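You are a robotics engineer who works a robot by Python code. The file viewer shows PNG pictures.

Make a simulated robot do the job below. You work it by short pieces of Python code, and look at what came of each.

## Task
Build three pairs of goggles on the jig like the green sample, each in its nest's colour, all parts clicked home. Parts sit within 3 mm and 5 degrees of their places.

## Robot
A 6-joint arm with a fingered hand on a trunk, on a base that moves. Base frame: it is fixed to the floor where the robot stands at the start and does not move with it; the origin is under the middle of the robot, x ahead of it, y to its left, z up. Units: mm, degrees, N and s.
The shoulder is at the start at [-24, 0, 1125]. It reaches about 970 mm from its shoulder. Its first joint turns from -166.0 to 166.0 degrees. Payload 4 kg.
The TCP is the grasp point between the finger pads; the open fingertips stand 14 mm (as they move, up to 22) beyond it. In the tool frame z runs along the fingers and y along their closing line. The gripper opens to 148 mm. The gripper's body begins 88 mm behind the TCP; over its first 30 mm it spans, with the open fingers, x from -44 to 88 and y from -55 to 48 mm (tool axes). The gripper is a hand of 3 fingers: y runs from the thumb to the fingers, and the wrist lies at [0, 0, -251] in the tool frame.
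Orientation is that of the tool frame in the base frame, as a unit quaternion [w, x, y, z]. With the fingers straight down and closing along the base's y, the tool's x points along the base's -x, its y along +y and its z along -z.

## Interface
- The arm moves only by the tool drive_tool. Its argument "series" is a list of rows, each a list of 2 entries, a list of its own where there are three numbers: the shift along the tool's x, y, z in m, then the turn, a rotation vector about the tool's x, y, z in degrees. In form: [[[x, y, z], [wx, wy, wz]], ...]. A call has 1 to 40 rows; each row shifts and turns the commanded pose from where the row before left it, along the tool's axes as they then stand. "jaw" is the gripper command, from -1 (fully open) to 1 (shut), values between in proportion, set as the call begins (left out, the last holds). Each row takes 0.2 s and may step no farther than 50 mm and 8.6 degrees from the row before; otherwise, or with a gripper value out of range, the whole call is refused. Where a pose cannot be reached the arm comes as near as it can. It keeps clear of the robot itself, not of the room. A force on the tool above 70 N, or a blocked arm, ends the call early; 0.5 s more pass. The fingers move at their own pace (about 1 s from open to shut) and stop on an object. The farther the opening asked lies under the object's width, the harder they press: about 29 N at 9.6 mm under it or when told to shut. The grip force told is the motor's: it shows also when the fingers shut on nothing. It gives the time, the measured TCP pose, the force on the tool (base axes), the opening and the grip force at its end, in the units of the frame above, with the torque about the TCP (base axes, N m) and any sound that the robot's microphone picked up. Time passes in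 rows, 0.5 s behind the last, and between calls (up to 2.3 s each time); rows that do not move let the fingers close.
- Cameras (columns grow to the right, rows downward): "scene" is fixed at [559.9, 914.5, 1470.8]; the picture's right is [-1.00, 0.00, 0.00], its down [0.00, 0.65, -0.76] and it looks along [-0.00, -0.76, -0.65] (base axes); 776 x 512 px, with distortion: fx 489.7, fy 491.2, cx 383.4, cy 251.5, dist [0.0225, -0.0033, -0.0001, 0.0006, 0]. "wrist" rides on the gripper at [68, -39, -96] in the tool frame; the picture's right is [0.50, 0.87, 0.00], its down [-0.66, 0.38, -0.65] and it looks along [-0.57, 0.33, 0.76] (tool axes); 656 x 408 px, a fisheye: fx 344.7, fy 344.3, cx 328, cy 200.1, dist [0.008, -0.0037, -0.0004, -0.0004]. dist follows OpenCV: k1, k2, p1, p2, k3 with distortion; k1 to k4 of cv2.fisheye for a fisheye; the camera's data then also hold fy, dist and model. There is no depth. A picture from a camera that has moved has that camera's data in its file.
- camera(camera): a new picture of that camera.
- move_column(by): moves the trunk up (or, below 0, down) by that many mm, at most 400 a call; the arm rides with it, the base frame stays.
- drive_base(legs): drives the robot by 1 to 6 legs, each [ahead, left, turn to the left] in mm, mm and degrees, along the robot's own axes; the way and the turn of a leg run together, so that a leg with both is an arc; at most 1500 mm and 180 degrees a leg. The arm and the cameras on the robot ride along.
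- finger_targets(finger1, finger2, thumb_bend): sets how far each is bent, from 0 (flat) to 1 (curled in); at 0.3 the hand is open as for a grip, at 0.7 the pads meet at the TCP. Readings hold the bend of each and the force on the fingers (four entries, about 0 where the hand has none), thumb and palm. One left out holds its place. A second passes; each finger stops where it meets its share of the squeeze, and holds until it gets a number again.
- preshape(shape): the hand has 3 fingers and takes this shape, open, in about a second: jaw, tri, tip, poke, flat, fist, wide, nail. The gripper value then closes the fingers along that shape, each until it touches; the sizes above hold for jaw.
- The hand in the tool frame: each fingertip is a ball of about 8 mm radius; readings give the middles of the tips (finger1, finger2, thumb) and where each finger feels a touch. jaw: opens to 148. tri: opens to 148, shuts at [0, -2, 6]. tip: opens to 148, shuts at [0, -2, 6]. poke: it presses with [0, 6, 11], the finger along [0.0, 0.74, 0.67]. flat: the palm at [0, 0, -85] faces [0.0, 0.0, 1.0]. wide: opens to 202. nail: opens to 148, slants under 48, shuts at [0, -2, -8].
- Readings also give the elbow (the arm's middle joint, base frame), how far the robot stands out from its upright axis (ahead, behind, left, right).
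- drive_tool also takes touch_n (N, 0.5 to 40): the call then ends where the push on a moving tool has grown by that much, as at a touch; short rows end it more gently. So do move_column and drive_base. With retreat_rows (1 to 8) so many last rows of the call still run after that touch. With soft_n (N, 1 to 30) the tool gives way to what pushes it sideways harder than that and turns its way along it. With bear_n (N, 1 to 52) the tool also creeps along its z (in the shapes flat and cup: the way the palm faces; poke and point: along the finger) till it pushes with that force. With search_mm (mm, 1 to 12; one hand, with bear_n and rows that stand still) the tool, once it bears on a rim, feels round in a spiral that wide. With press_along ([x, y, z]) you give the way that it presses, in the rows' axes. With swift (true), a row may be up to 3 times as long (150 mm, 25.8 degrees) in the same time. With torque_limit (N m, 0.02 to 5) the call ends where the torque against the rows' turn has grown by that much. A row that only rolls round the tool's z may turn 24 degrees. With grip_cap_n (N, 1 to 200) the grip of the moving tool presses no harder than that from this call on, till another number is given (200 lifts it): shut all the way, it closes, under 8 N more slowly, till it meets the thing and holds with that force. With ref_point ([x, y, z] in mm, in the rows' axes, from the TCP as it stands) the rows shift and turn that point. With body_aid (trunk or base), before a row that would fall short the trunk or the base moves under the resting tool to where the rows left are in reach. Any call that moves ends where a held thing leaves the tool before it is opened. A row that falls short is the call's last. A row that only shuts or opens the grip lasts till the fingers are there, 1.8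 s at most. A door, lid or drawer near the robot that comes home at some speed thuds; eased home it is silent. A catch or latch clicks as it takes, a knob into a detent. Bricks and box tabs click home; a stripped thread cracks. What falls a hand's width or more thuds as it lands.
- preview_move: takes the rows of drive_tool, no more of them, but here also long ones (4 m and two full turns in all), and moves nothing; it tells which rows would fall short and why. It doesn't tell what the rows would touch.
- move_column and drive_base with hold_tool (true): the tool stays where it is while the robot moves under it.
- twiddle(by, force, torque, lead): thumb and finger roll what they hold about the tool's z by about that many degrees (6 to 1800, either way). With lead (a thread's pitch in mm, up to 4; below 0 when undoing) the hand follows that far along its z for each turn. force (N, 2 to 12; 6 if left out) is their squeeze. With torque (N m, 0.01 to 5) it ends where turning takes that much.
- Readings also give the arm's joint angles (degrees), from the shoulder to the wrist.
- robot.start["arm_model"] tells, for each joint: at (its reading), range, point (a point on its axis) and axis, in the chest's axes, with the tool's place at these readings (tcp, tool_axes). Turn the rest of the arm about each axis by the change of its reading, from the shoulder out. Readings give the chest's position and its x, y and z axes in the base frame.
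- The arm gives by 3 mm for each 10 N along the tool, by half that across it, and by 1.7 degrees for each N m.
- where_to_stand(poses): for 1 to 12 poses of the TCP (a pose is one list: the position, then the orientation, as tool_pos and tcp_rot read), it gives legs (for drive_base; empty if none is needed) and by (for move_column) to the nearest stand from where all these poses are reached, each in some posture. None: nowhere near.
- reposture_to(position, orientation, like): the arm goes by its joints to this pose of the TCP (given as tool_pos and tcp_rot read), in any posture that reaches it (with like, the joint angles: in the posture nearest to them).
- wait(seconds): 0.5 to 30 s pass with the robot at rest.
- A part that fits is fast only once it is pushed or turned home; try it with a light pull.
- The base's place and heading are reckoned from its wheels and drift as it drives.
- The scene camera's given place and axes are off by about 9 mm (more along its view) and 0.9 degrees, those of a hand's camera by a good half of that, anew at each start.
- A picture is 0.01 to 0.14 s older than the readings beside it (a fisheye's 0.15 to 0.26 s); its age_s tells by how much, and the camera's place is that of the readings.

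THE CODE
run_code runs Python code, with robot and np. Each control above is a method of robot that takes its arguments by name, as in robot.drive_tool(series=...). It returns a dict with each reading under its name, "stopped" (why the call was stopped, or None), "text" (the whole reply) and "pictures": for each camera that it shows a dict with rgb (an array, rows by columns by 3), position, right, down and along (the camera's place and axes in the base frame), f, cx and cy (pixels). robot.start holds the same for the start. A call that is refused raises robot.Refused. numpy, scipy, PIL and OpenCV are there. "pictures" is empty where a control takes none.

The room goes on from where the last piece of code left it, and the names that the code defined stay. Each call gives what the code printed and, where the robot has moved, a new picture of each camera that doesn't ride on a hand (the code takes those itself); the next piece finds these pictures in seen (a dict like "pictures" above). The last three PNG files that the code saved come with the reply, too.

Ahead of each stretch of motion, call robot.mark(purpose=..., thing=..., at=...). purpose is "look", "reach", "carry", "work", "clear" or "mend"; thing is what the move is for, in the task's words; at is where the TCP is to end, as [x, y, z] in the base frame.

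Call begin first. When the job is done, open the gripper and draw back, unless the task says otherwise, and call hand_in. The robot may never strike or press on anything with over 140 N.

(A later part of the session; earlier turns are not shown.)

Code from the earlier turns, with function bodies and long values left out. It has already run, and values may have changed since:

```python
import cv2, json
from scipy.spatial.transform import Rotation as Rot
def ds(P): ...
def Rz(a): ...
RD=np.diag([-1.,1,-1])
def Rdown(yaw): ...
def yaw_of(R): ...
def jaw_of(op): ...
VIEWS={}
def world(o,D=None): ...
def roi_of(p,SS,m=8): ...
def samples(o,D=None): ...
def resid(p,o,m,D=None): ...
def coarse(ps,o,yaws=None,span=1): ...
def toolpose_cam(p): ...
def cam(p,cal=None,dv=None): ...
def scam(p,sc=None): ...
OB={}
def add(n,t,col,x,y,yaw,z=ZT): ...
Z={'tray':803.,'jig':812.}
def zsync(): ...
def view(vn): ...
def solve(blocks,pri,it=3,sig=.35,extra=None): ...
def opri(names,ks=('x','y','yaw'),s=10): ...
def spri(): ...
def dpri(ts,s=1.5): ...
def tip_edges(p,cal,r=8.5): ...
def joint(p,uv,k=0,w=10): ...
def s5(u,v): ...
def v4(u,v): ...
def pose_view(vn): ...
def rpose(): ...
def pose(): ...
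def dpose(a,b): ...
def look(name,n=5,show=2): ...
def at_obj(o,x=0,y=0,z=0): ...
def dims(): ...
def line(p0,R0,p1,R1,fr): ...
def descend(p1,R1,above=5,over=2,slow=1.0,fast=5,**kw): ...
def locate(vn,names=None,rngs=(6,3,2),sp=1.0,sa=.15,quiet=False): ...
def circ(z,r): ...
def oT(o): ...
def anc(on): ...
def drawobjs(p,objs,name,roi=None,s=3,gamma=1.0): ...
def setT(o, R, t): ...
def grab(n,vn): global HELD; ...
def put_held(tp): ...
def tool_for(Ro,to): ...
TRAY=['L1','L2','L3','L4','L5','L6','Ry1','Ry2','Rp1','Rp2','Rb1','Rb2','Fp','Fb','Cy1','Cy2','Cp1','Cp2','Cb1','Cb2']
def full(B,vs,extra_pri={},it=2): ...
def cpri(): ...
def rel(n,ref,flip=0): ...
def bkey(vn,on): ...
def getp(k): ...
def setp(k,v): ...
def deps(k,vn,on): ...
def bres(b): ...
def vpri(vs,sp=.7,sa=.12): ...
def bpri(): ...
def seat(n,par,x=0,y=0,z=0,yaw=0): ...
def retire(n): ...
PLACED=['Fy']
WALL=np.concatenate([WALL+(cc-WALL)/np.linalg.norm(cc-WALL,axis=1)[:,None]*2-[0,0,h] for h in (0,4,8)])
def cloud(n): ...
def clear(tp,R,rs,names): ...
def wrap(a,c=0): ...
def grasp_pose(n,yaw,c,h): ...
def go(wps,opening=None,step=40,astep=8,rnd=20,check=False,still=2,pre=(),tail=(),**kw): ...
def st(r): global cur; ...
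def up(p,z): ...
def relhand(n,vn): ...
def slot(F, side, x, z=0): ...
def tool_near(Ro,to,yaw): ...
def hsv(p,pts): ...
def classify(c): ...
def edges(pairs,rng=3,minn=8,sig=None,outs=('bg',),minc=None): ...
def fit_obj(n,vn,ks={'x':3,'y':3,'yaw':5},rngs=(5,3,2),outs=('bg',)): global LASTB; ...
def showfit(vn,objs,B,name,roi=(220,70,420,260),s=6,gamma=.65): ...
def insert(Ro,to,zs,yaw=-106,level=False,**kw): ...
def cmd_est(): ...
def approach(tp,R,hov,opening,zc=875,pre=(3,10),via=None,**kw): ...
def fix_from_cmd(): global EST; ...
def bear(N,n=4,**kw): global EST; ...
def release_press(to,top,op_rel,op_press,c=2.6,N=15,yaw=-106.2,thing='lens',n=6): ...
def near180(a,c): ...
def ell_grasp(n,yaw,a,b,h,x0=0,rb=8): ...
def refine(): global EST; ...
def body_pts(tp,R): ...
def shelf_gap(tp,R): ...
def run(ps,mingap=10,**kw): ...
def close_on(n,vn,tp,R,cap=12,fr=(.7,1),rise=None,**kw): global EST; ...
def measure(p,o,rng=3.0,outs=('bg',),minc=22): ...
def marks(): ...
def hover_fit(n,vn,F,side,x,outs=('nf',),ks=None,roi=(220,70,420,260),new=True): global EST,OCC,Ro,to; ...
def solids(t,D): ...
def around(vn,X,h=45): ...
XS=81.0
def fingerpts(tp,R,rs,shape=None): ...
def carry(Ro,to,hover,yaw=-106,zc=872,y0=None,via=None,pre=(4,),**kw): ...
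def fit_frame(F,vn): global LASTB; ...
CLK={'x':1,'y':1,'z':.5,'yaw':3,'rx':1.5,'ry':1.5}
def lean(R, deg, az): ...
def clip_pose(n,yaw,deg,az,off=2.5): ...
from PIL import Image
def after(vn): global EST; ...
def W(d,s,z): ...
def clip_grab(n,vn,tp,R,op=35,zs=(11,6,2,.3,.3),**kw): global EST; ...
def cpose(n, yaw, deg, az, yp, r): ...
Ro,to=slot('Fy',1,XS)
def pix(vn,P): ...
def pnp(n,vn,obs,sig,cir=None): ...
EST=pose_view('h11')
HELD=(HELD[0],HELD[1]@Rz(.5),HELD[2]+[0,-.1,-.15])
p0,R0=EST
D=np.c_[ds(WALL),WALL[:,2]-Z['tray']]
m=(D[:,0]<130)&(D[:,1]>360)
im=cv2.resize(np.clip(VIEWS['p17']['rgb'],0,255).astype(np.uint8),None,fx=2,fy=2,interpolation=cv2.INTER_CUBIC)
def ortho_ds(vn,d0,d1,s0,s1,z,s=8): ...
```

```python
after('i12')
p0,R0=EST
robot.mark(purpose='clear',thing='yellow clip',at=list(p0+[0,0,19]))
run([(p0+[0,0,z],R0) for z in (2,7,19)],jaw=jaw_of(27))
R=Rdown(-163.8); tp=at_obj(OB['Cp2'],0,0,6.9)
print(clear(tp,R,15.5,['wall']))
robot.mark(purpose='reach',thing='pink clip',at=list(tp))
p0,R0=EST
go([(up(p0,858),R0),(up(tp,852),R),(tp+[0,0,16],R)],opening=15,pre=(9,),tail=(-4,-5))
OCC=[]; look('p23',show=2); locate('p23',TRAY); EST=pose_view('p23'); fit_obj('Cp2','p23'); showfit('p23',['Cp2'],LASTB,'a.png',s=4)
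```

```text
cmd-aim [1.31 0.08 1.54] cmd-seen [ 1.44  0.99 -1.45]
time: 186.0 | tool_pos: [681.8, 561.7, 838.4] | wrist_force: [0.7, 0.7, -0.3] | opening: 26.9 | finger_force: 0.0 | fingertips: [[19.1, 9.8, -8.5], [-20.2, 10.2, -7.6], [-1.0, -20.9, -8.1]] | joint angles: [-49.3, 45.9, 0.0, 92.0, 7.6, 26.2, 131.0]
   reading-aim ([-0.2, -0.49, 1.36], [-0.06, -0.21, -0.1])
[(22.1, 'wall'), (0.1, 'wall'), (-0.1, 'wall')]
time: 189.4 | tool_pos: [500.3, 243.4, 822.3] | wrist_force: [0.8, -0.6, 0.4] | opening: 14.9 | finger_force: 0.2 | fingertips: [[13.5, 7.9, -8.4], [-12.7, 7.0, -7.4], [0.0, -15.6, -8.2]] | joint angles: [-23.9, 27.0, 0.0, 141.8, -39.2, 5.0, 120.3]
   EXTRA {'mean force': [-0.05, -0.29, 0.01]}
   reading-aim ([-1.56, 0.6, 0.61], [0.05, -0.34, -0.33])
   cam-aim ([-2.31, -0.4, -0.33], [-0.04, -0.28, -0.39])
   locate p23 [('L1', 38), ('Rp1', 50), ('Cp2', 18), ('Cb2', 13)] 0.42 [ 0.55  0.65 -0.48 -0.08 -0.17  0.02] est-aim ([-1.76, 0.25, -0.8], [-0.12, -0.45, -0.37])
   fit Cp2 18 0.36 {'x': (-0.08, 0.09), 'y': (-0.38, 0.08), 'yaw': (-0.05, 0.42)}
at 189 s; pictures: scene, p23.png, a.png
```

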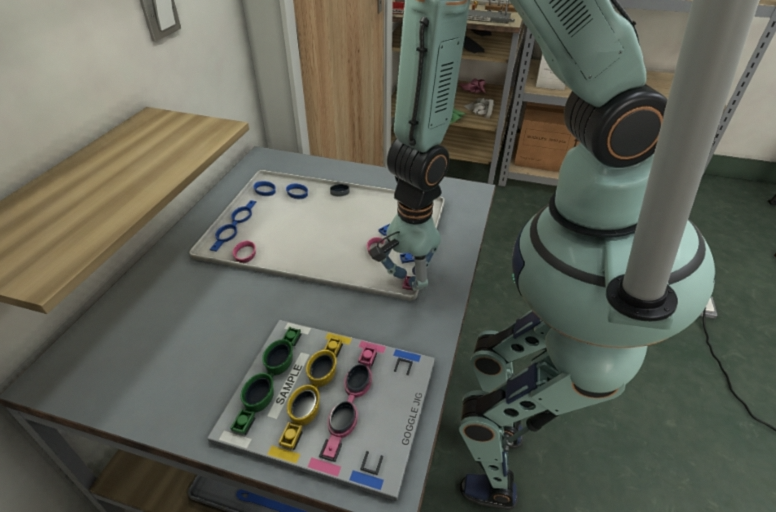

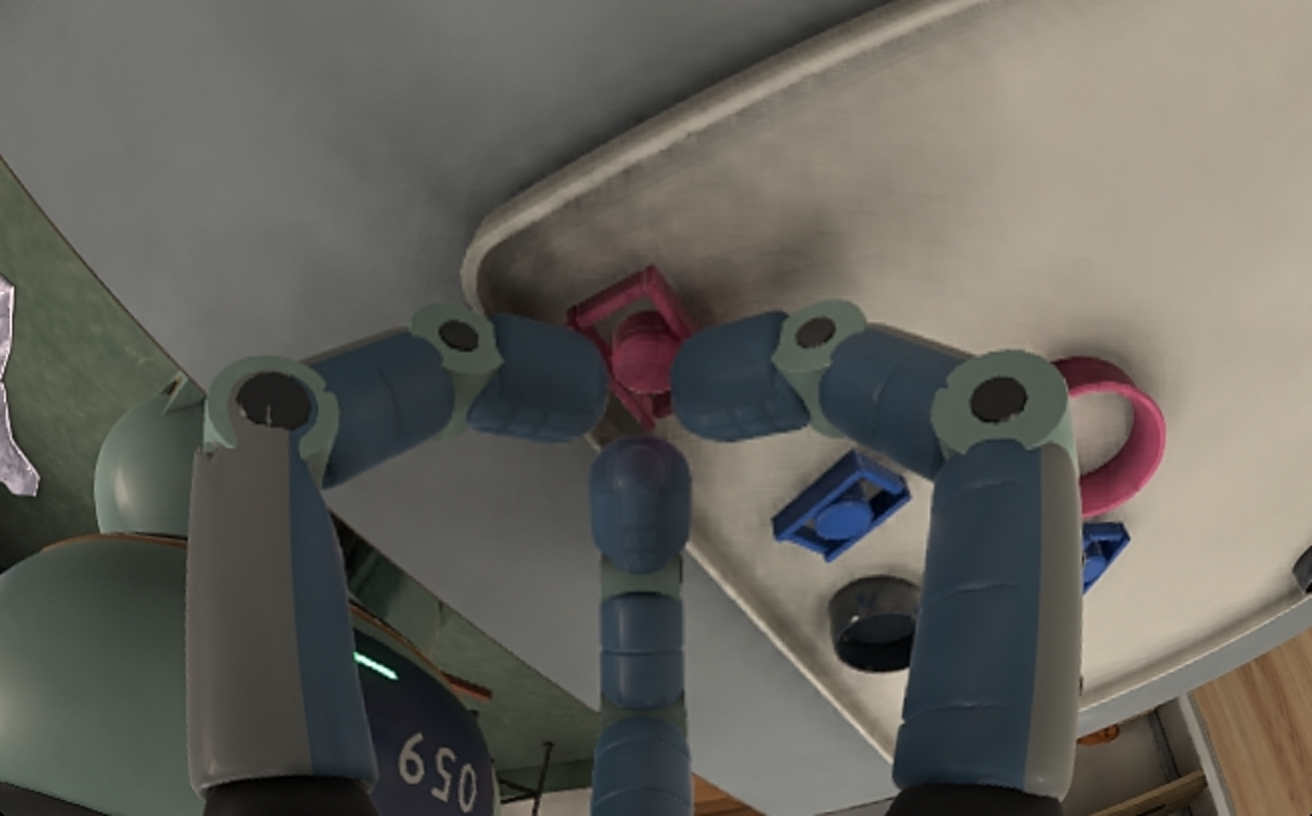

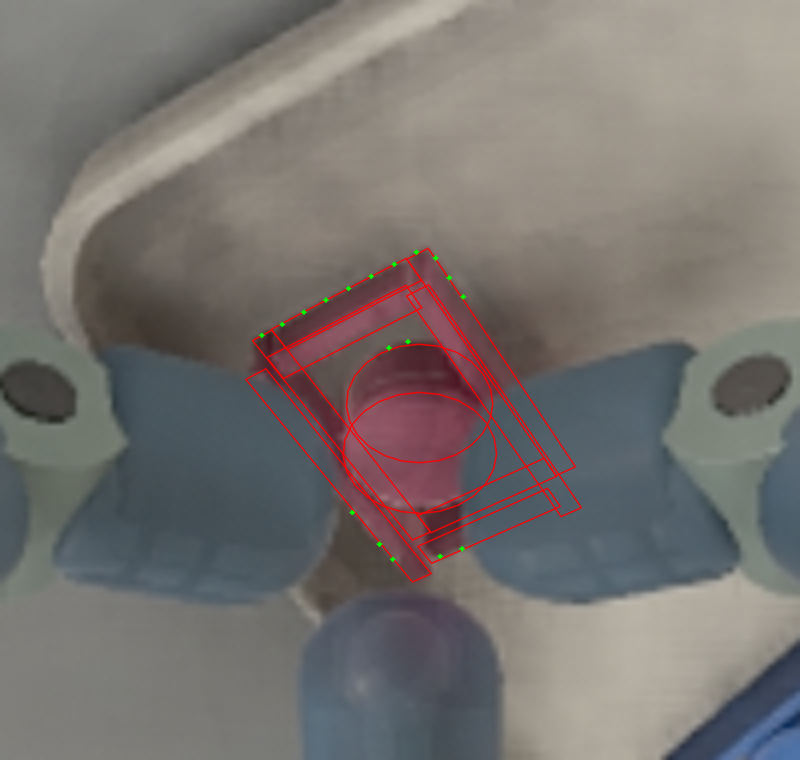

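```python
R=Rdown(-163.8); tp=at_obj(OB['Cp2'],0,0,6.9)
r=run([(tp+[0,0,z],R) for z in (7,3.5,1.2,-.2,-.2)],touch_n=3)
print(cur['finger forces'],cur.get('touch'))
look('p24',show=0); locate('p24',TRAY); showfit('p24',['Cp2'],[],'a.png',s=4); print(pose_view('p24')[0]-tp)
te=W(139,380,tp[2]); Rg=Rdown(-193.8); tg=up(te,Z['tray'])-Rg[:,1]*3
print(clear(tg,Rg,26,['wall','Cb2','Rp1']))
```

```text
time: 190.8 | tool_pos: [501.2, 243.1, 811.1] | wrist_force: [0.2, 0.3, 2.2] | opening: 15.1 | finger_force: 0.1 | fingertips: [[13.5, 7.9, -8.4], [-12.7, 7.0, -7.4], [0.0, -15.6, -8.2]] | joint angles: [-23.7, 29.2, 0.0, 140.8, -43.9, 4.4, 124.5]
   EXTRA {'touch': [None, [-16.5, 9.3, -2.4], [-2.8, -27.2, -3.5]]}
   reading-aim ([-0.58, 0.68, 0.61], [-0.02, 0.11, 0.13])
[0.2, 0.6, 0.1, 0.1, 1.2, 0.0] [None, [-16.5, 9.3, -2.4], [-2.8, -27.2, -3.5]]
   cam-aim ([-1.58, -1.14, 1.11], [0.04, 0.15, 0.08])
   locate p24 [('L1', 36), ('Rp1', 52), ('Cp2', 12), ('Cb2', 9)] 0.35 [ 0.89  1.03 -0.62  0.06 -0.01 -0.04] est-aim ([-0.69, -0.11, 0.49], [0.1, 0.14, 0.04])
[-0.69326047 -0.11134026  0.28702118]
[(0.2, 'Rp1'), (2.8, 'wall'), (2.3, 'wall')]
at 191 s; pictures: scene, a.png
```

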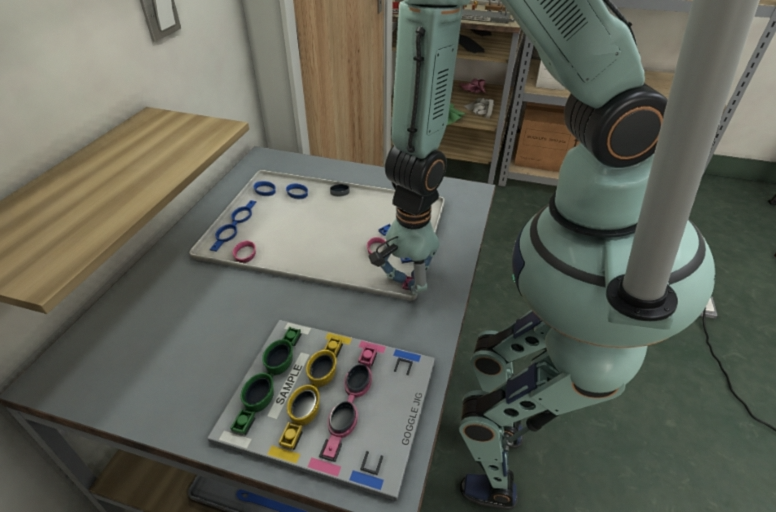

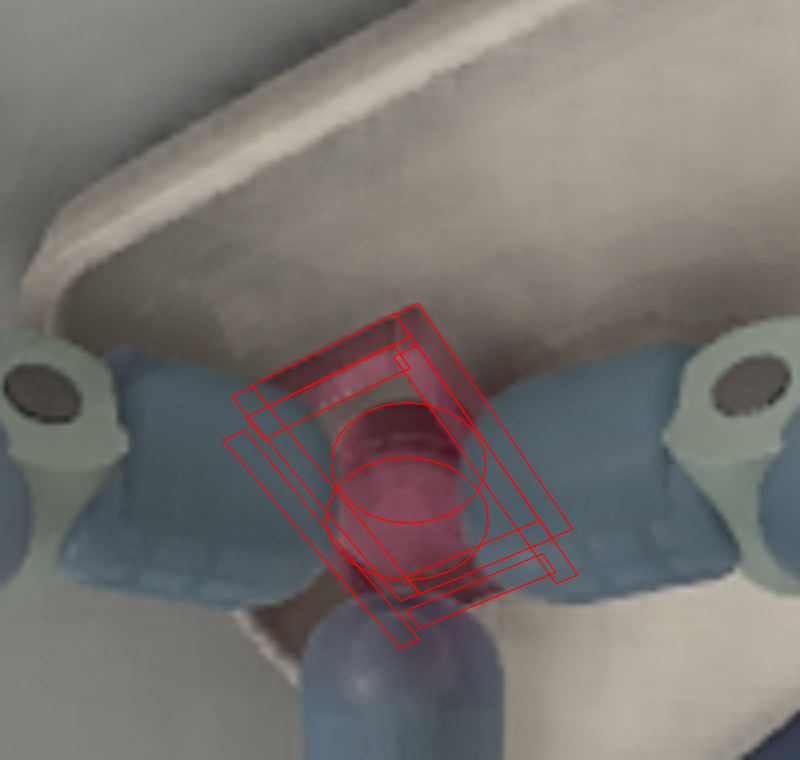

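```python
EST=(np.r_[pose_view('p24')[0][:2],EST[0][2]],EST[1]); p0,R0=EST
te=W(137.5,381.5,p0[2]); nv3=np.array([.9576,-.288,0])
robot.mark(purpose='work',thing='pink clip',at=list(te))
pm=p0+nv3*2.5
ps=[(p0+nv3*1.2,R0),(pm,R0)]+[(pm+(te-pm)*f,R0) for f in (.08,.25,.47,.69,.88,1,1,1)]
run(ps,bear_n=2.5)
print(cur['finger forces'],cur.get('touch'))
look('p25',show=2); locate('p25',[m for m in TRAY if m!='Cp2']); print(ds(pose_view('p25')[0]),pose_view('p25')[0][2]-Z['tray'])
```

```text
time: 193.0 | tool_pos: [527.1, 212.3, 812.4] | wrist_force: [-0.9, 0.2, 1.0] | opening: 14.9 | finger_force: 0.0 | fingertips: [[13.5, 7.9, -8.4], [-13.3, 8.5, -8.4], [0.0, -15.6, -8.2]] | joint angles: [-18.0, 29.7, 0.0, 136.7, -19.9, 6.9, 94.7]
   EXTRA {'mean force': [-0.61, 0.05, 2.14], 'touch': [None, [-11.9, 4.5, 0.3], [-1.1, -14.0, 0.1]]}
   reading-aim ([-0.44, -0.42, 1.91], [-0.02, 0.11, 0.13])
[0.0, 0.5, 0.0, 0.1, 0.4, 0.0] [None, [-11.9, 4.5, 0.3], [-1.1, -14.0, 0.1]]
   cam-aim ([-0.77, -1.49, 0.85], [0.04, 0.2, 0.14])
   locate p25 [('L1', 50), ('L6', 27), ('Rp1', 19)] 0.33 [ 0.55  1.02 -0.38 -0.1  -0.1  -0.08] est-aim ([-0.22, -0.47, 0.47], [-0.05, 0.1, 0.05])
[137.42002592 380.96603651] 7.167990078153366
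at 193 s; pictures: scene, p25.png
```

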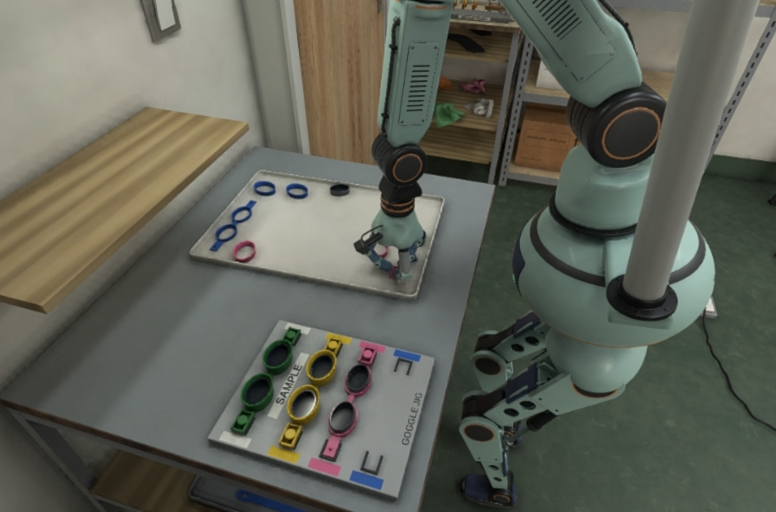

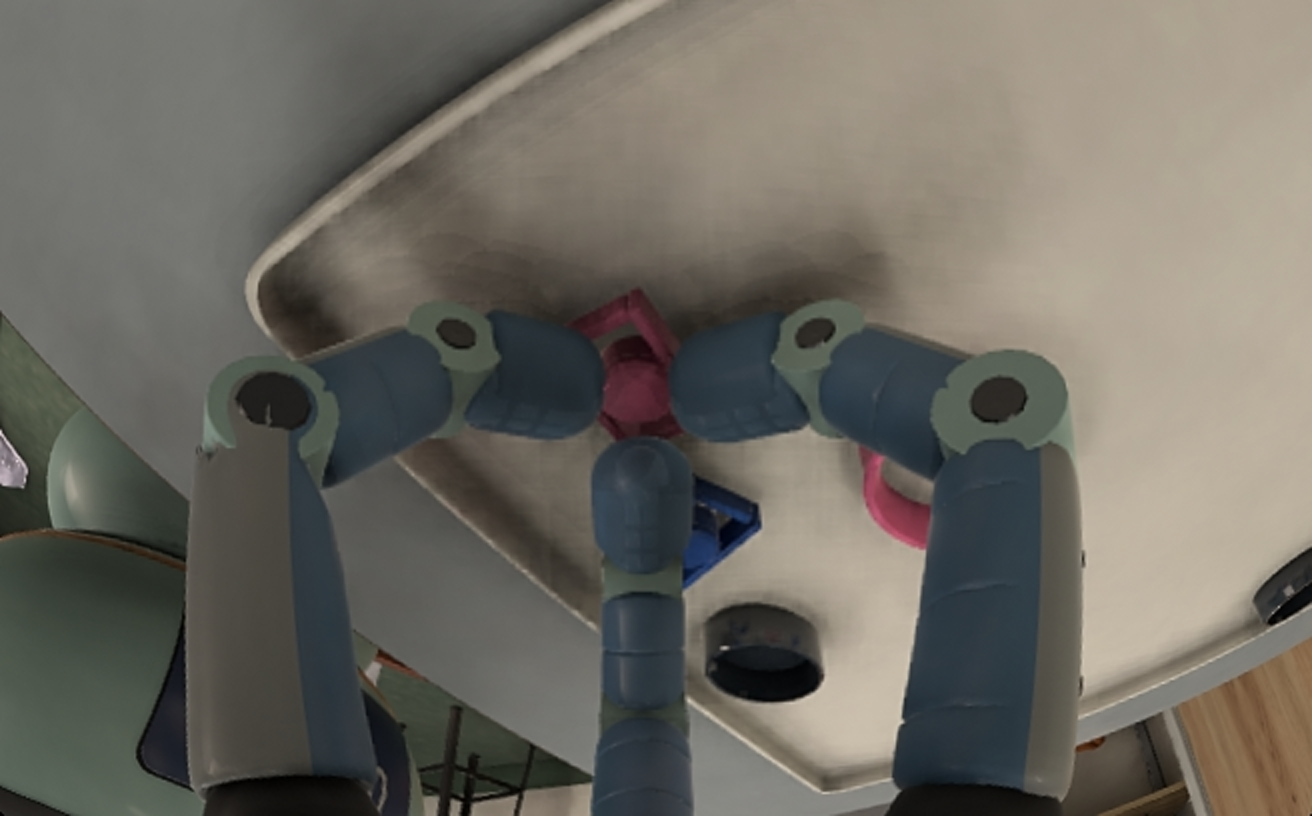

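```python
retire('Cp2'); TRAY.append('Cp2')
p,Rv=pose_view('p25'); OB['Cp2'].update(x=p[0]-1.2,y=p[1]+1.0)
try: fit_obj('Cp2','p25',rngs=(6,4,2))
except Exception as e: print(e)
fix_from_cmd(); print(EST[0]-p); EST=(np.r_[p[:2],p[2]-1],Rv)
Rg=Rdown(near180(OB['Cp2']['yaw']+90,-194)); tg=at_obj(OB['Cp2'])-Rg[:,1]*3
robot.mark(purpose='reach',thing='pink clip',at=list(tg))
ps=[(EST[0]+[0,0,3.5],Rv)]+line(EST[0]+[0,0,5],Rv,tg+[0,0,11.5],Rg,(.15,.42,.68,.9,1,1,1))
run(ps,jaw=jaw_of(35))
look('p26',show=0); locate('p26',[m for m in TRAY if m!='Cp2']); EST=pose_view('p26'); fit_obj('Cp2','p26',rngs=(8,5,3,2)); showfit('p26',['Cp2'],LASTB,'a.png',s=4); print(ds(oT(OB['Cp2'])[1]),OB['Cp2']['yaw'])
```

```text
fit Cp2 15 0.47 {'x': (1.58, 0.1), 'y': (0.72, 0.08), 'yaw': (1.03, 0.49)}
[ 0.81887938  1.17975836 -0.69436951]
time: 194.8 | tool_pos: [528.9, 218.6, 816.7] | wrist_force: [1.2, -0.3, 0.3] | opening: 35.3 | finger_force: 0.0 | fingertips: [[22.6, 13.1, -8.2], [-22.3, 13.3, -7.9], [-0.4, -25.0, -7.8]] | joint angles: [-18.9, 29.0, 0.0, 136.5, -17.5, 7.9, 122.2]
   EXTRA {'mean force': [-0.26, -0.17, 0.14]}
   reading-aim ([0.53, 1.7, 1.41], [0.14, 0.21, 0.07])
   cam-aim ([-0.49, 0.61, 0.47], [-0.06, 0.19, 0.03])
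   locate p26 [('L1', 29), ('Rp1', 50)] 0.52 [ 0.69  0.09  0.29  0.13  0.09 -0.09] est-aim ([0.2, 0.71, 0.76], [0.07, 0.27, -0.06])
   fit Cp2 30 0.32 {'x': (-0.34, 0.06), 'y': (0.18, 0.08), 'yaw': (-0.45, 0.38)}
[136.91317577 382.80292714] 76.72885144589308
at 195 s; pictures: scene, a.png
```

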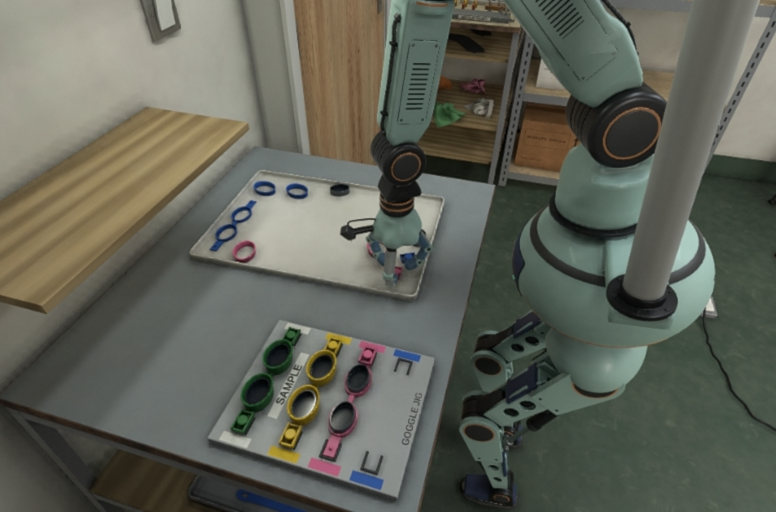

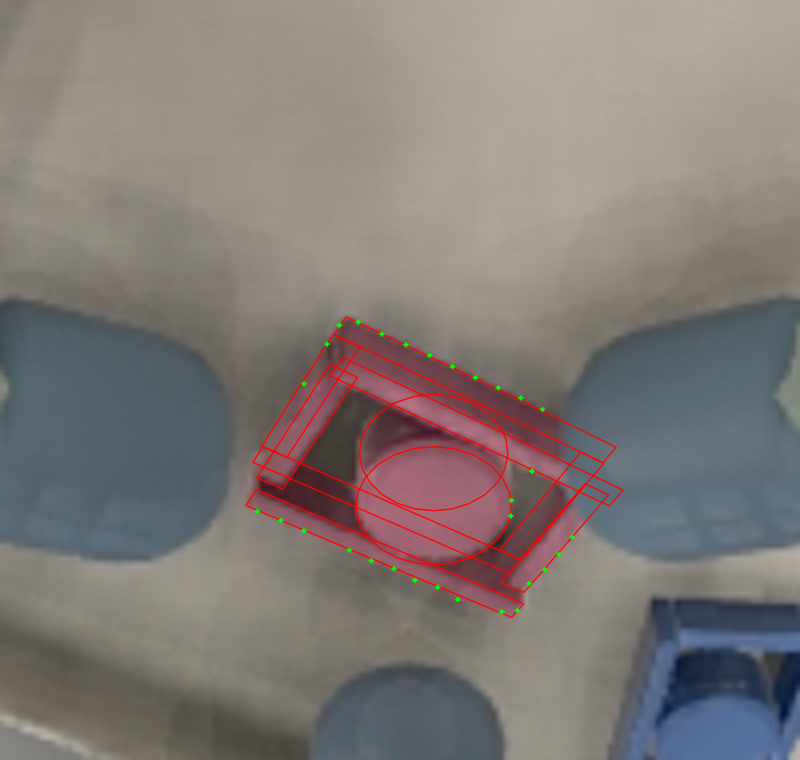

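```python
def clip_grab(n,vn,tp,R,op=None,zs=(8,4,1.2,.2),**kw):
    global EST
    print('   clear',clear(tp,R,(op or cur['opening'])/2+8,[m for m in TRAY if m!=n]+['wall']))
    if op: kw['jaw']=jaw_of(op)
    r=run([(tp+[0,0,z],R) for z in zs],touch_n=4,**kw); assert not r['stopped']
    bear(3,3,jaw=1,grip_cap_n=5)
    print(cur['finger forces'],cur['touch'])
    look(vn,show=0); locate(vn,[m for m in TRAY if m!=n]); retire(n); setT(OB[n],*oT(OB[n]))
    fit_obj(n,vn,{'x':3,'y':3,'z':.5,'yaw':6,'rx':2,'ry':2}); grab(n,vn); showfit(vn,[n],LASTB,'b.png',s=4)
    p,Rv=pose_view(vn); EST=(p-[0,0,.8],Rv)
Rg=Rdown(near180(OB['Cp2']['yaw']+90,-194)); tg=at_obj(OB['Cp2'])-Rg[:,1]*3
clip_grab('Cp2','p27',tg,Rg)
assert 19<cur['opening']<26
Ro,to=slot('Fp',1,XS)
robot.mark(purpose='carry',thing='pink clip',at=list(tool_near(Ro,to+[0,0,3.3],-196)[0]))
carry(Ro,to,15.5,yaw=-196,zc=862,pre=(4,12,20))
print(cur['finger forces'],cur['touch'])
hover_fit('Cp2','h12','Fp',1,XS,outs=('bg','dark'),ks=CLK)
```

```text
clear [(3.5, 'Rp1'), (1.7, 'wall'), (0.5, 'wall')]
time: 195.8 | tool_pos: [527.7, 218.3, 806.1] | wrist_force: [0.2, 0.3, -0.5] | opening: 35.3 | finger_force: 0.0 | fingertips: [[22.6, 13.1, -8.2], [-22.3, 13.3, -7.9], [-0.4, -25.0, -7.8]] | joint angles: [-18.7, 30.9, 0.0, 136.6, -25.1, 5.5, 130.1]
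   reading-aim ([-0.36, 1.22, 2.11], [-0.03, -0.23, 0.06])
time: 198.0 | tool_pos: [529.5, 216.5, 805.9] | wrist_force: [-0.3, -0.2, 3.3] | opening: 23.5 | finger_force: 5.3 | fingertips: [[18.2, 9.4, -7.9], [-15.5, 8.6, -7.5], [0.0, -18.5, -8.9]] | joint angles: [-18.7, 31.0, 0.0, 136.6, -25.9, 5.4, 131.0]
   EXTRA {'mean force': [0.17, -0.32, 2.55], 'touch': [[11.1, 11.6, -2.3], [-9.9, 9.2, -3.5], [0.7, -13.8, -5.2]]}
[4.8, 4.5, 0.0, 0.0, 3.8, 0.0] [[11.1, 11.6, -2.3], [-9.9, 9.2, -3.5], [0.7, -13.8, -5.2]]
   cam-aim ([-0.84, -0.64, 0.44], [0.1, -0.3, 0.04])
   locate p27 [('L1', 19), ('Rp1', 52), ('Cb1', 12), ('Cb2', 9)] 0.42 [ 0.02  0.02  0.27  0.08 -0.03 -0.04] est-aim ([-0.81, -0.62, 0.71], [0.18, -0.33, 0.0])
   fit Cp2 18 0.26 {'x': (0.25, 0.41), 'y': (0.98, 0.14), 'z': (0.12, 0.41), 'yaw': (-0.3, 0.67), 'rx': (0.66, 1.11), 'ry': (-0.08, 0.7)}
   in hand Cp2 [0.18 2.16 0.62] [  0.94   0.17 -90.3 ]
time: 202.2 | tool_pos: [622.6, 579.7, 827.3] | wrist_force: [-0.9, 1.3, -0.1] | opening: 23.3 | finger_force: 5.6 | fingertips: [[17.7, 9.4, -8.9], [-15.7, 7.6, -9.0], [0.0, -18.5, -8.9]] | joint angles: [-58.1, 48.5, 0.0, 88.6, -11.7, 39.0, 156.4]
   EXTRA {'mean force': [0.24, 0.18, -0.25], 'touch': [[12.2, 9.5, -5.9], [-8.6, 9.2, -6.4], [-0.7, -13.6, -2.0]]}
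   reading-aim ([0.55, 0.83, -1.0], [-0.37, 0.09, 0.01])
[3.1, 3.1, 0.0, 0.0, 1.5, 0.0] [[12.2, 9.5, -5.9], [-8.6, 9.2, -6.4], [-0.7, -13.6, -2.0]]
   cam-aim ([-0.05, -0.42, -2.99], [-0.17, 0.05, 0.07])
   locate h12 [('Ny', 18), ('Np', 16), ('Nb', 53), ('Ty', 27), ('Tp', 13), ('Ry1', 10), ('Ry2', 23)] 0.42 [ 0.03 -0.48  0.9  -0.13  0.22 -0.11] est-aim ([-0.01, -0.9, -2.09], [-0.3, 0.27, -0.04])
   fit Cp2 29 0.67 {'x': (0.84, 0.32), 'y': (-0.02, 0.11), 'z': (-0.04, 0.35), 'yaw': (-0.19, 0.51), 'rx': (1.07, 0.83), 'ry': (3.49, 0.59)}
   in hand Cp2 [0.99 1.95 0.66] [  2.02   3.66 -90.41]
   rel Cp2 [-0.65 -1.05 13.38] [ 1.25  3.85 -0.19]
at 202 s; pictures: scene, b.png, a.png
```

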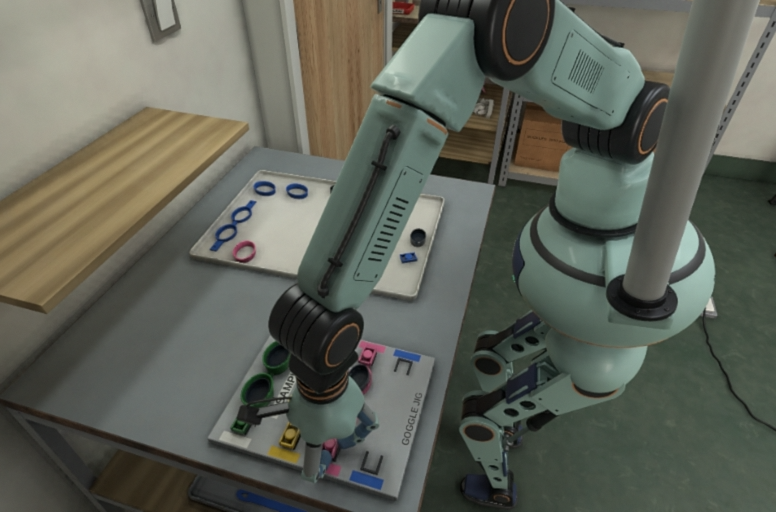

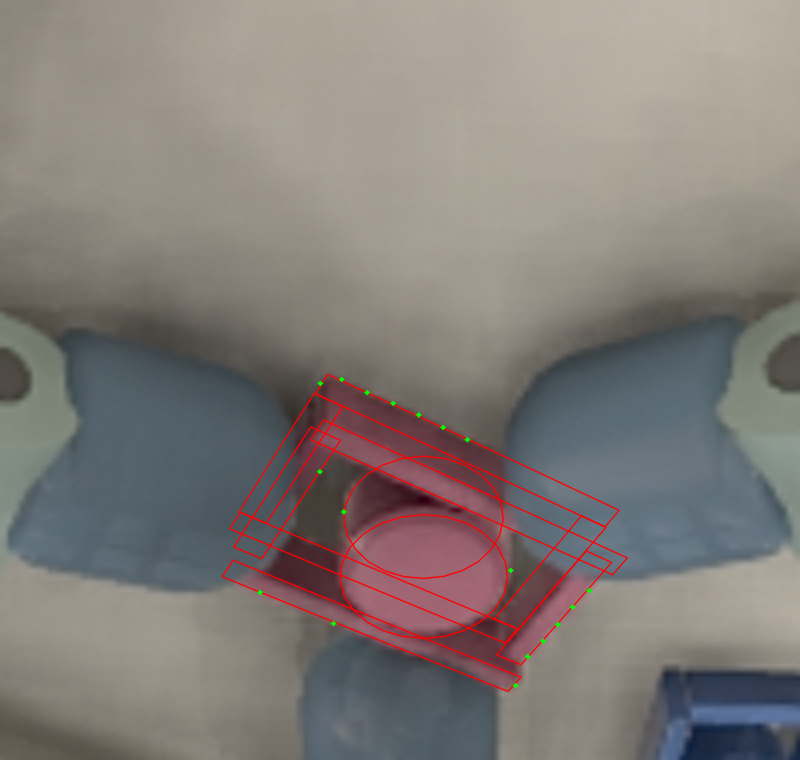

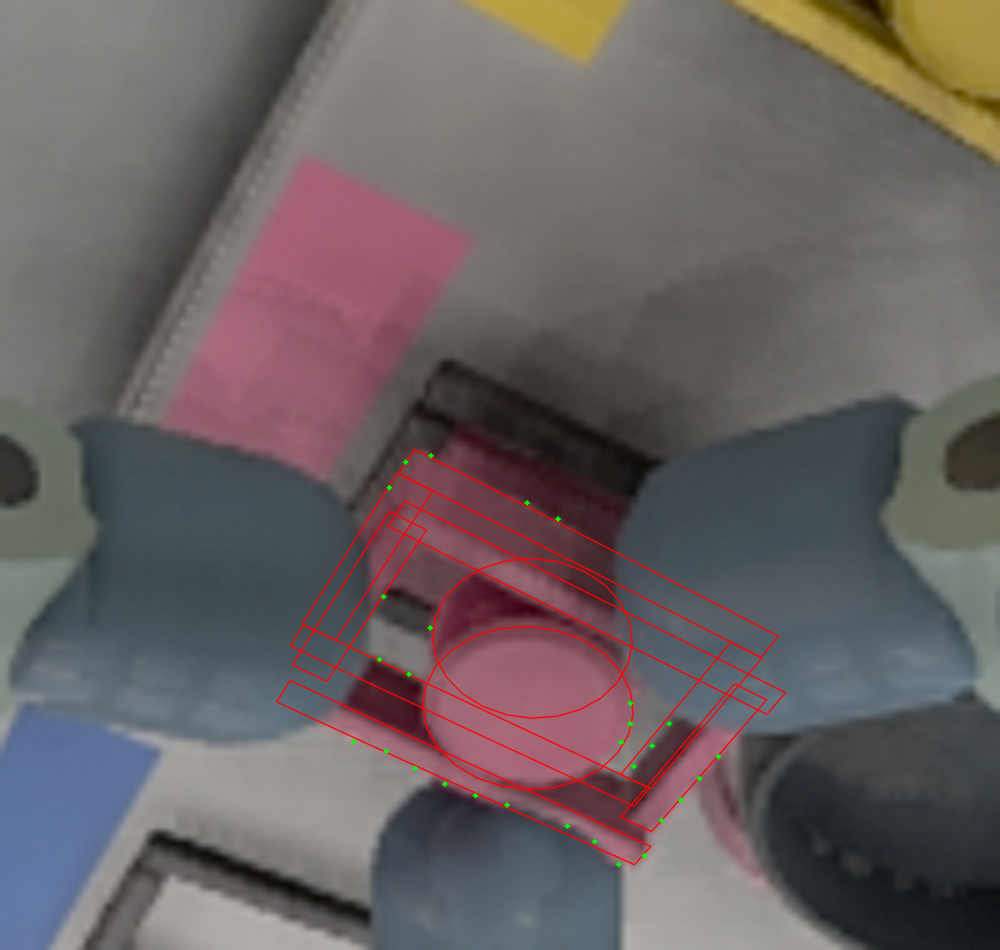

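```python
def tilt_part(f):
    global HELD
    e=Rot.from_matrix(RD.T@HELD[1]).as_euler('xyz',degrees=True); e[0]*=f[0]; e[1]*=f[1]
    HELD=(HELD[0],RD@Rot.from_euler('xyz',e,degrees=True).as_matrix(),HELD[2])
tilt_part((.3,.6))
tp,Rp=tool_near(Ro,to+[0,0,3.3],-196); print(clear(tp,Rp,[20,17.5,18.5],['Ry1','L2','Cy2']),clear(tp,Rp,22,['Ry1','L2','Cy2']))
robot.mark(purpose='work',thing='pink clip',at=list(tp))
insert(Ro,to,(11.6,10.3,9,7.8,6.6,5.4,4.2,3.0,1.9,1.2,1.2,1.2),yaw=-196,level=True,touch_n=7)
print(cur['finger forces'],cur['touch'])
hover_fit('Cp2','i13','Fp',1,XS,outs=('bg','dark'),ks={**CLK,'rx':2.5,'ry':2.5})
```

```text
[(2.4, 'Ry1'), (11.3, 'L2'), (34.1, 'L2')] [(1.0, 'Ry1'), (11.5, 'L2'), (37.6, 'L2')]
time: 204.8 | tool_pos: [623.1, 580.4, 816.7] | wrist_force: [-0.8, 0.4, 2.9] | opening: 23.5 | finger_force: 4.9 | fingertips: [[17.7, 9.4, -8.9], [-15.7, 7.6, -9.0], [0.0, -18.5, -8.9]] | joint angles: [-57.5, 48.8, 0.0, 90.2, -10.2, 34.9, 154.8]
   EXTRA {'mean force': [-0.55, 0.17, 3.35], 'touch': [[11.1, 10.3, -5.0], [-10.3, 8.9, -6.2], [-1.5, -12.1, -3.6]], 'heard': 'snap'}
   reading-aim ([1.9, 1.54, 2.59], [0.06, -0.24, -0.11])
[4.1, 3.7, 0.0, 0.0, 4.0, 0.1] [[11.1, 10.3, -5.0], [-10.3, 8.9, -6.2], [-1.5, -12.1, -3.6]]
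   cam-aim ([0.98, 0.18, 2.75], [0.1, -0.19, 0.05])
   locate i13 [('Ny', 18), ('Np', 14), ('Nb', 47), ('Ty', 21), ('Tp', 11), ('Ry1', 9), ('Ry2', 22)] 0.47 [-0.19  0.36 -0.78 -0.    0.22 -0.18] est-aim ([0.79, 0.54, 1.97], [0.1, 0.02, -0.13])
   fit Cp2 29 0.59 {'x': (-0.28, 0.33), 'y': (-0.44, 0.09), 'z': (0.29, 0.37), 'yaw': (0.89, 0.49), 'rx': (1.35, 1.07), 'ry': (0.66, 0.63)}
   in hand Cp2 [0.85 2.44 0.35] [  1.99   2.85 -89.5 ]
   rel Cp2 [ 0.24 -0.45  3.45] [1.4  0.57 0.76]
at 205 s; pictures: scene, a.png
```

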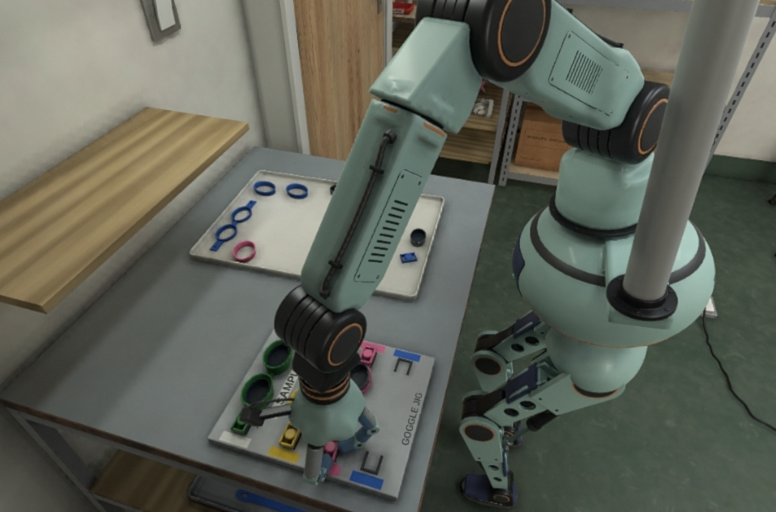

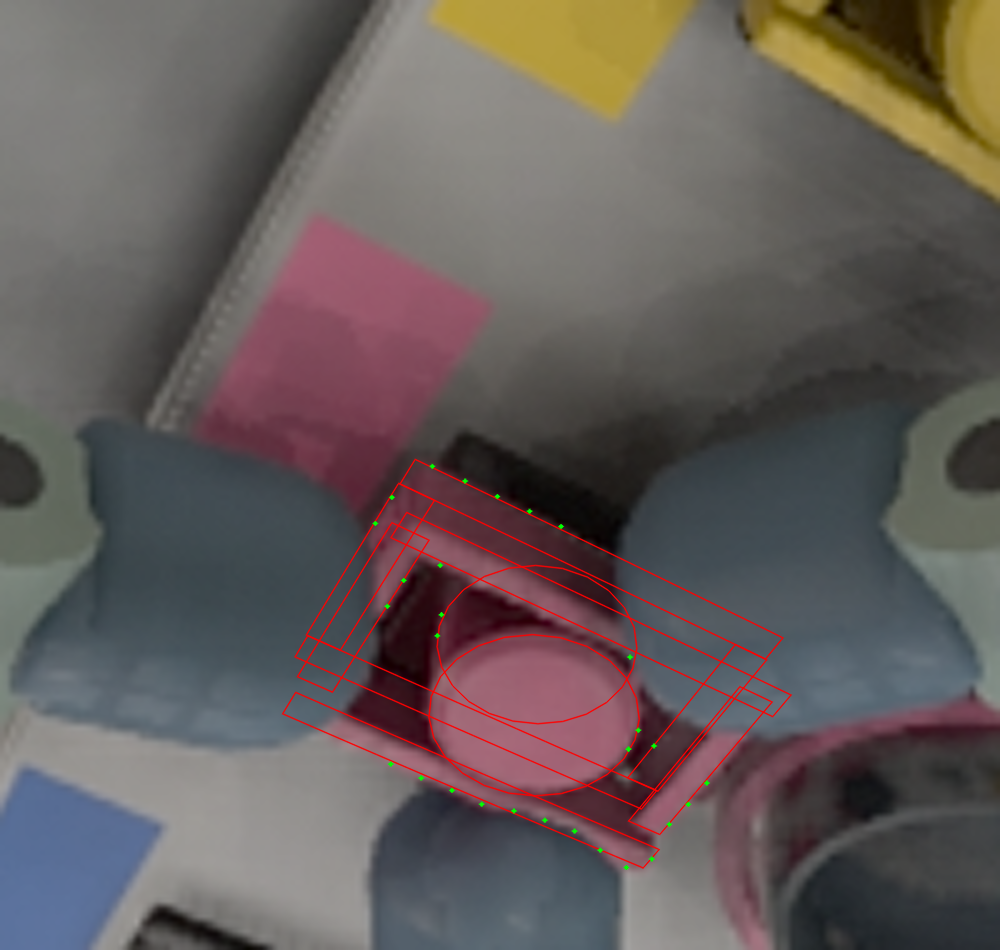

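```python
seat('Cp2','Fp',XS,0,3.5,0); PLACED.append('Cp2')
Rf,tf=oT(OB['Fb']); stud=tf+Rf@[-XS,0,3.1]; print(ds(stud))
Rs=lean(Rdown(-105),2.5,205)
print(shelf_gap(stud,Rs),clear(stud,Rs,14,['Rb2','wall','Rb1']))
Fb0=dict(OB['Fb'])
def fb_path(stud,Rs,xs):
    out=[]
    for x in xs:
        u=x/135; th=48*(u if u<.7 else (1-(1.3-u)**2/1.2 if u<1.3 else 1))
        out.append((stud-nv3*x,Rz(-th)@lean(Rdown(yaw_of(Rs)),2.5*max(0,1-x/150),205+th),th))
    return out
XSs=(3,11,25,43,64,87,110,133,156,178,197,211,216)
for p,R_,th in fb_path(stud,Rs,XSs):
    Rn=Rz(-th)@Rf; c=p+Rn@[XS,0,-3.1]; OB['Fb'].update(x=c[0],y=c[1],yaw=Fb0['yaw']-th); C=cloud('Fb')
    dist=lambda Q: round(float(np.linalg.norm(C[:,None,:2]-Q[None,:,:2],axis=2).min()))
    print(np.round(ds(p)),round(th),'wall',dist(WALL[::3]),'Rp2',dist(cloud('Rp2')),'gap',round(shelf_gap(p,R_)),min(clear(p,R_,9,['Rb1','Rb2','L6','Cb1'])))
tp,R,r=ell_grasp('Fb',OB['Fb']['yaw']-180,27.4,20.5,-6,x0=34); print(ds(tp),shelf_gap(tp,R),shelf_gap(tp+[0,0,20],R),clear(tp,R,32,['Rp2']))
OB['Fb'].update(Fb0)
```

```text
[521.27867663 257.22752642]
19.91871835333552 [(11.0, 'wall'), (6.0, 'Rb2'), (25.9, 'Rb2')]
[518. 257.] 1 wall 13 Rp2 35 gap 20 (6.7, 'Rb2')
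[510. 257.] 4 wall 16 Rp2 33 gap 19 (3.8, 'Rb2')
[496. 257.] 9 wall 20 Rp2 30 gap 19 (2.2, 'Rb2')
[478. 257.] 15 wall 23 Rp2 27 gap 18 (7.7, 'Rb2')
[457. 257.] 23 wall 23 Rp2 25 gap 19 (16.3, 'Rb1')
[434. 257.] 31 wall 25 Rp2 24 gap 19 (10.2, 'Rb1')
[411. 257.] 39 wall 30 Rp2 26 gap 18 (16.2, 'Rb1')
[388. 257.] 44 wall 41 Rp2 26 gap 25 (32.8, 'Rb1')
[365. 257.] 47 wall 58 Rp2 21 gap 43 (41.2, 'L6')
[343. 257.] 48 wall 71 Rp2 10 gap 64 (43.3, 'L6')
[324. 257.] 48 wall 70 Rp2 9 gap 83 (49.3, 'L6')
[310. 257.] 48 wall 69 Rp2 16 gap 96 (55.7, 'L6')
[305. 257.] 48 wall 69 Rp2 19 gap 101 (58.4, 'L6')
[390.24802848 334.77836724] 16.779418832025673 11.824764976151188 [(34.0, 'Rp2'), (97.2, 'Rp2'), (67.5, 'Rp2')]
at 205 s; pictures: none, as the robot has not moved
```

```python
after('i13')
p0,R0=EST
robot.mark(purpose='clear',thing='pink clip',at=list(p0+[0,0,19]))
run([(p0+[0,0,z],R0) for z in (1.5,7,19)],jaw=jaw_of(29))
robot.mark(purpose='reach',thing='blue frame',at=list(stud))
p0,R0=EST
go([(up(p0,858),Rz(3)@R0),(W(380,262,862),lean(Rdown(-115),2.5,205)),(up(stud,848)-nv3*12,Rs),(stud+[0,0,20],Rs)],opening=13,pre=(9,),tail=(-4,-5))
OCC=[]; look('p28',show=2); locate('p28',TRAY); EST=pose_view('p28'); fit_obj('Fb','p28'); showfit('p28',['Fb'],LASTB,'a.png',s=4)
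Rf,tf=oT(OB['Fb']); stud=tf+Rf@[-XS,0,3.1]; print(pix('p28',np.array([stud,stud+[0,0,4.8]])))
```

```text
cmd-aim [0.88 2.02 0.87] cmd-seen [ 0.09  1.48 -1.1 ]
time: 205.8 | tool_pos: [622.3, 581.4, 833.0] | wrist_force: [0.4, -0.3, -0.8] | opening: 28.4 | finger_force: 0.0 | fingertips: [[18.7, 10.7, -8.6], [-18.7, 11.0, -8.8], [0.3, -23.1, -8.5]] | joint angles: [-57.8, 47.0, 0.0, 90.5, -9.9, 36.5, 154.7]
   reading-aim ([0.22, 0.52, -0.98], [-0.05, -0.22, -0.22])
   shelf gap 20
time: 210.9 | tool_pos: [860.4, -17.7, 822.1] | wrist_force: [0.2, 0.9, 0.1] | opening: 12.9 | finger_force: 0.1 | fingertips: [[13.4, 7.0, -8.3], [-11.8, 7.0, -7.9], [0.0, -15.2, -8.6]] | joint angles: [2.5, 64.6, 0.0, 46.3, 2.5, 59.5, -5.4]
   EXTRA {'mean force': [0.03, -0.08, -0.43]}
   reading-aim ([1.11, -0.9, 0.21], [-0.07, -0.15, 0.04])
   cam-aim ([0.2, -2.29, -0.48], [-0.03, -0.2, 0.08])
   locate p28 [('Rb1', 53), ('Rb2', 73), ('Fb', 109)] 0.37 [ 0.68  0.89 -0.47  0.17 -0.02 -0.04] est-aim ([0.89, -1.4, -0.95], [0.15, -0.22, 0.04])
   fit Fb 113 0.4 {'x': (0.2, 0.06), 'y': (-0.06, 0.04), 'yaw': (-0.4, 0.1)}
[[317.03659388 173.36873761]
 [317.34988748 180.41947871]]
at 211 s; pictures: scene, p28.png, a.png
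```

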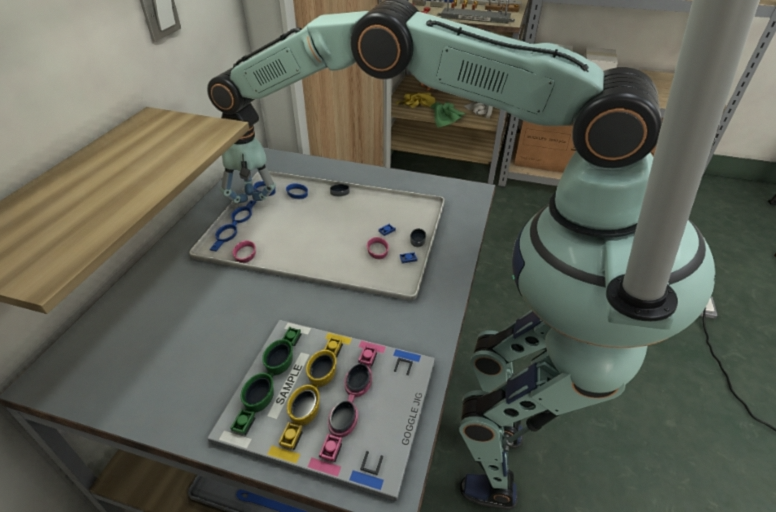

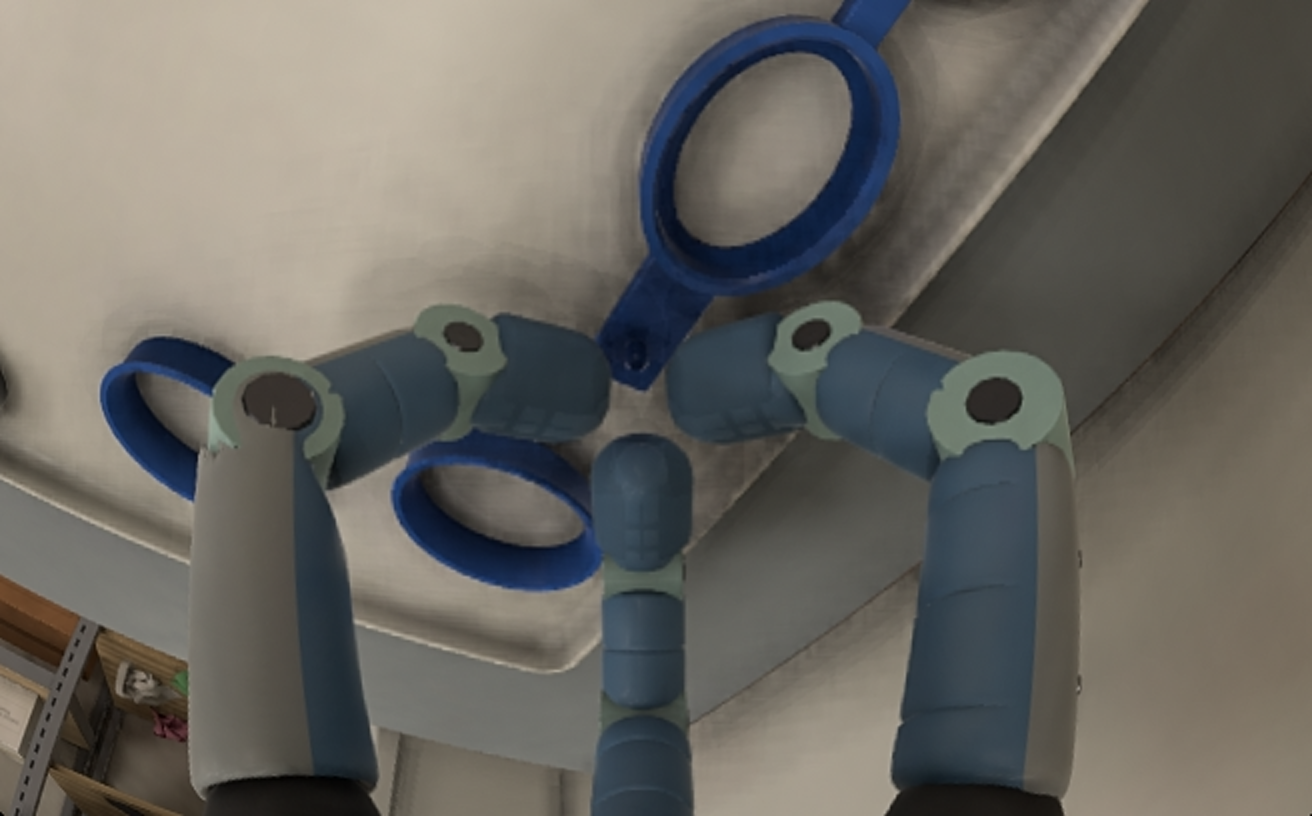

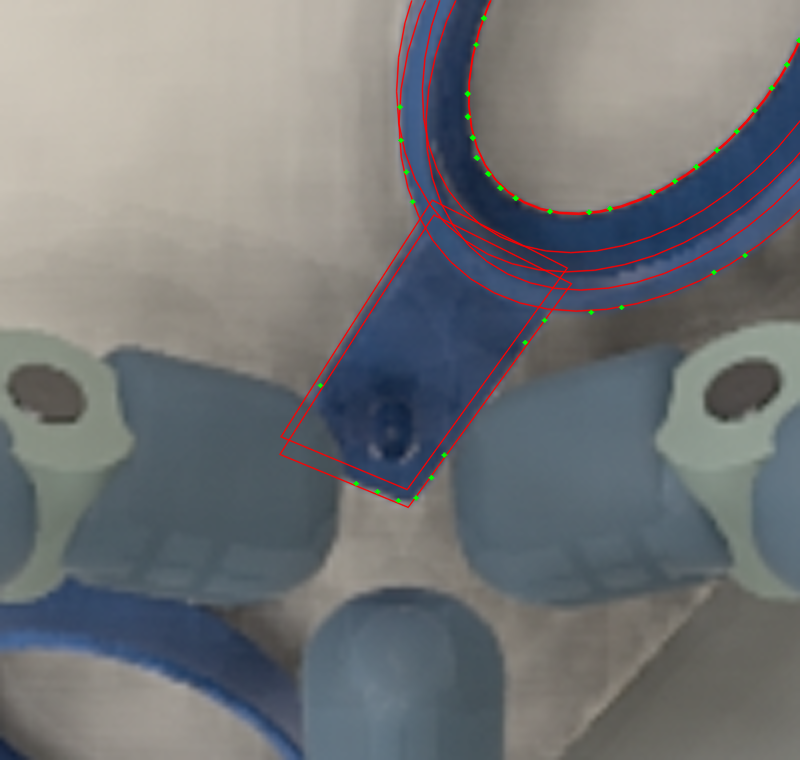

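```python
Rs=lean(Rdown(-105),1.8,-65)
r=run([(stud+[0,0,z],Rs) for z in (10,5.5,2,.4)],touch_n=4); assert not r['stopped']
bear(2,3,jaw=1,grip_cap_n=5)
print(cur['finger forces'],cur['touch'])
look('p29',show=0); locate('p29',[m for m in TRAY if m!='Fb']); retire('Fb'); TRAY.append('Fb'); fit_obj('Fb','p29'); grab('Fb','p29'); showfit('p29',['Fb'],LASTB,'a.png',s=4)
```

```text
shelf gap 19
time: 212.1 | tool_pos: [858.8, -16.9, 807.9] | wrist_force: [0.1, 0.9, 0.6] | opening: 12.9 | finger_force: 0.0 | fingertips: [[13.4, 7.0, -8.3], [-11.8, 7.0, -7.9], [0.0, -15.2, -8.6]] | joint angles: [2.3, 69.5, 0.0, 38.1, 2.0, 66.0, -4.8]
   reading-aim ([-0.14, -0.19, 0.61], [0.26, -0.03, 0.13])
time: 213.5 | tool_pos: [858.9, -16.8, 807.9] | wrist_force: [0.2, 1.0, 2.4] | opening: 2.0 | finger_force: 3.6 | fingertips: [[7.9, 3.9, -8.8], [-6.2, 3.0, -9.7], [-0.4, -8.5, -9.2]] | joint angles: [2.3, 69.6, 0.0, 38.1, 2.0, 66.0, -4.8]
   EXTRA {'mean force': [-0.04, 0.16, 1.65], 'touch': [[3.0, 1.6, -4.1], [-1.4, 0.4, -3.4], [-0.2, -3.1, -3.4]]}
[3.4, 2.9, 0.0, 0.0, 2.5, 0.1] [[3.0, 1.6, -4.1], [-1.4, 0.4, -3.4], [-0.2, -3.1, -3.4]]
   cam-aim ([-1.16, -0.32, 0.69], [0.27, -0.18, 0.08])
   locate p29 [('Rb1', 58), ('Rb2', 83)] 0.32 [ 0.45 -0.89  0.24  0.12  0.03  0.  ] est-aim ([-0.71, -1.21, 0.92], [0.39, -0.16, 0.09])
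   fit Fb 110 0.4 {'x': (-0.25, 0.05), 'y': (1.04, 0.03), 'yaw': (-0.3, 0.08)}
   in hand Fb [81.78  0.67  6.03] [ -1.13   1.78 179.21]
at 214 s; pictures: scene, a.png
```

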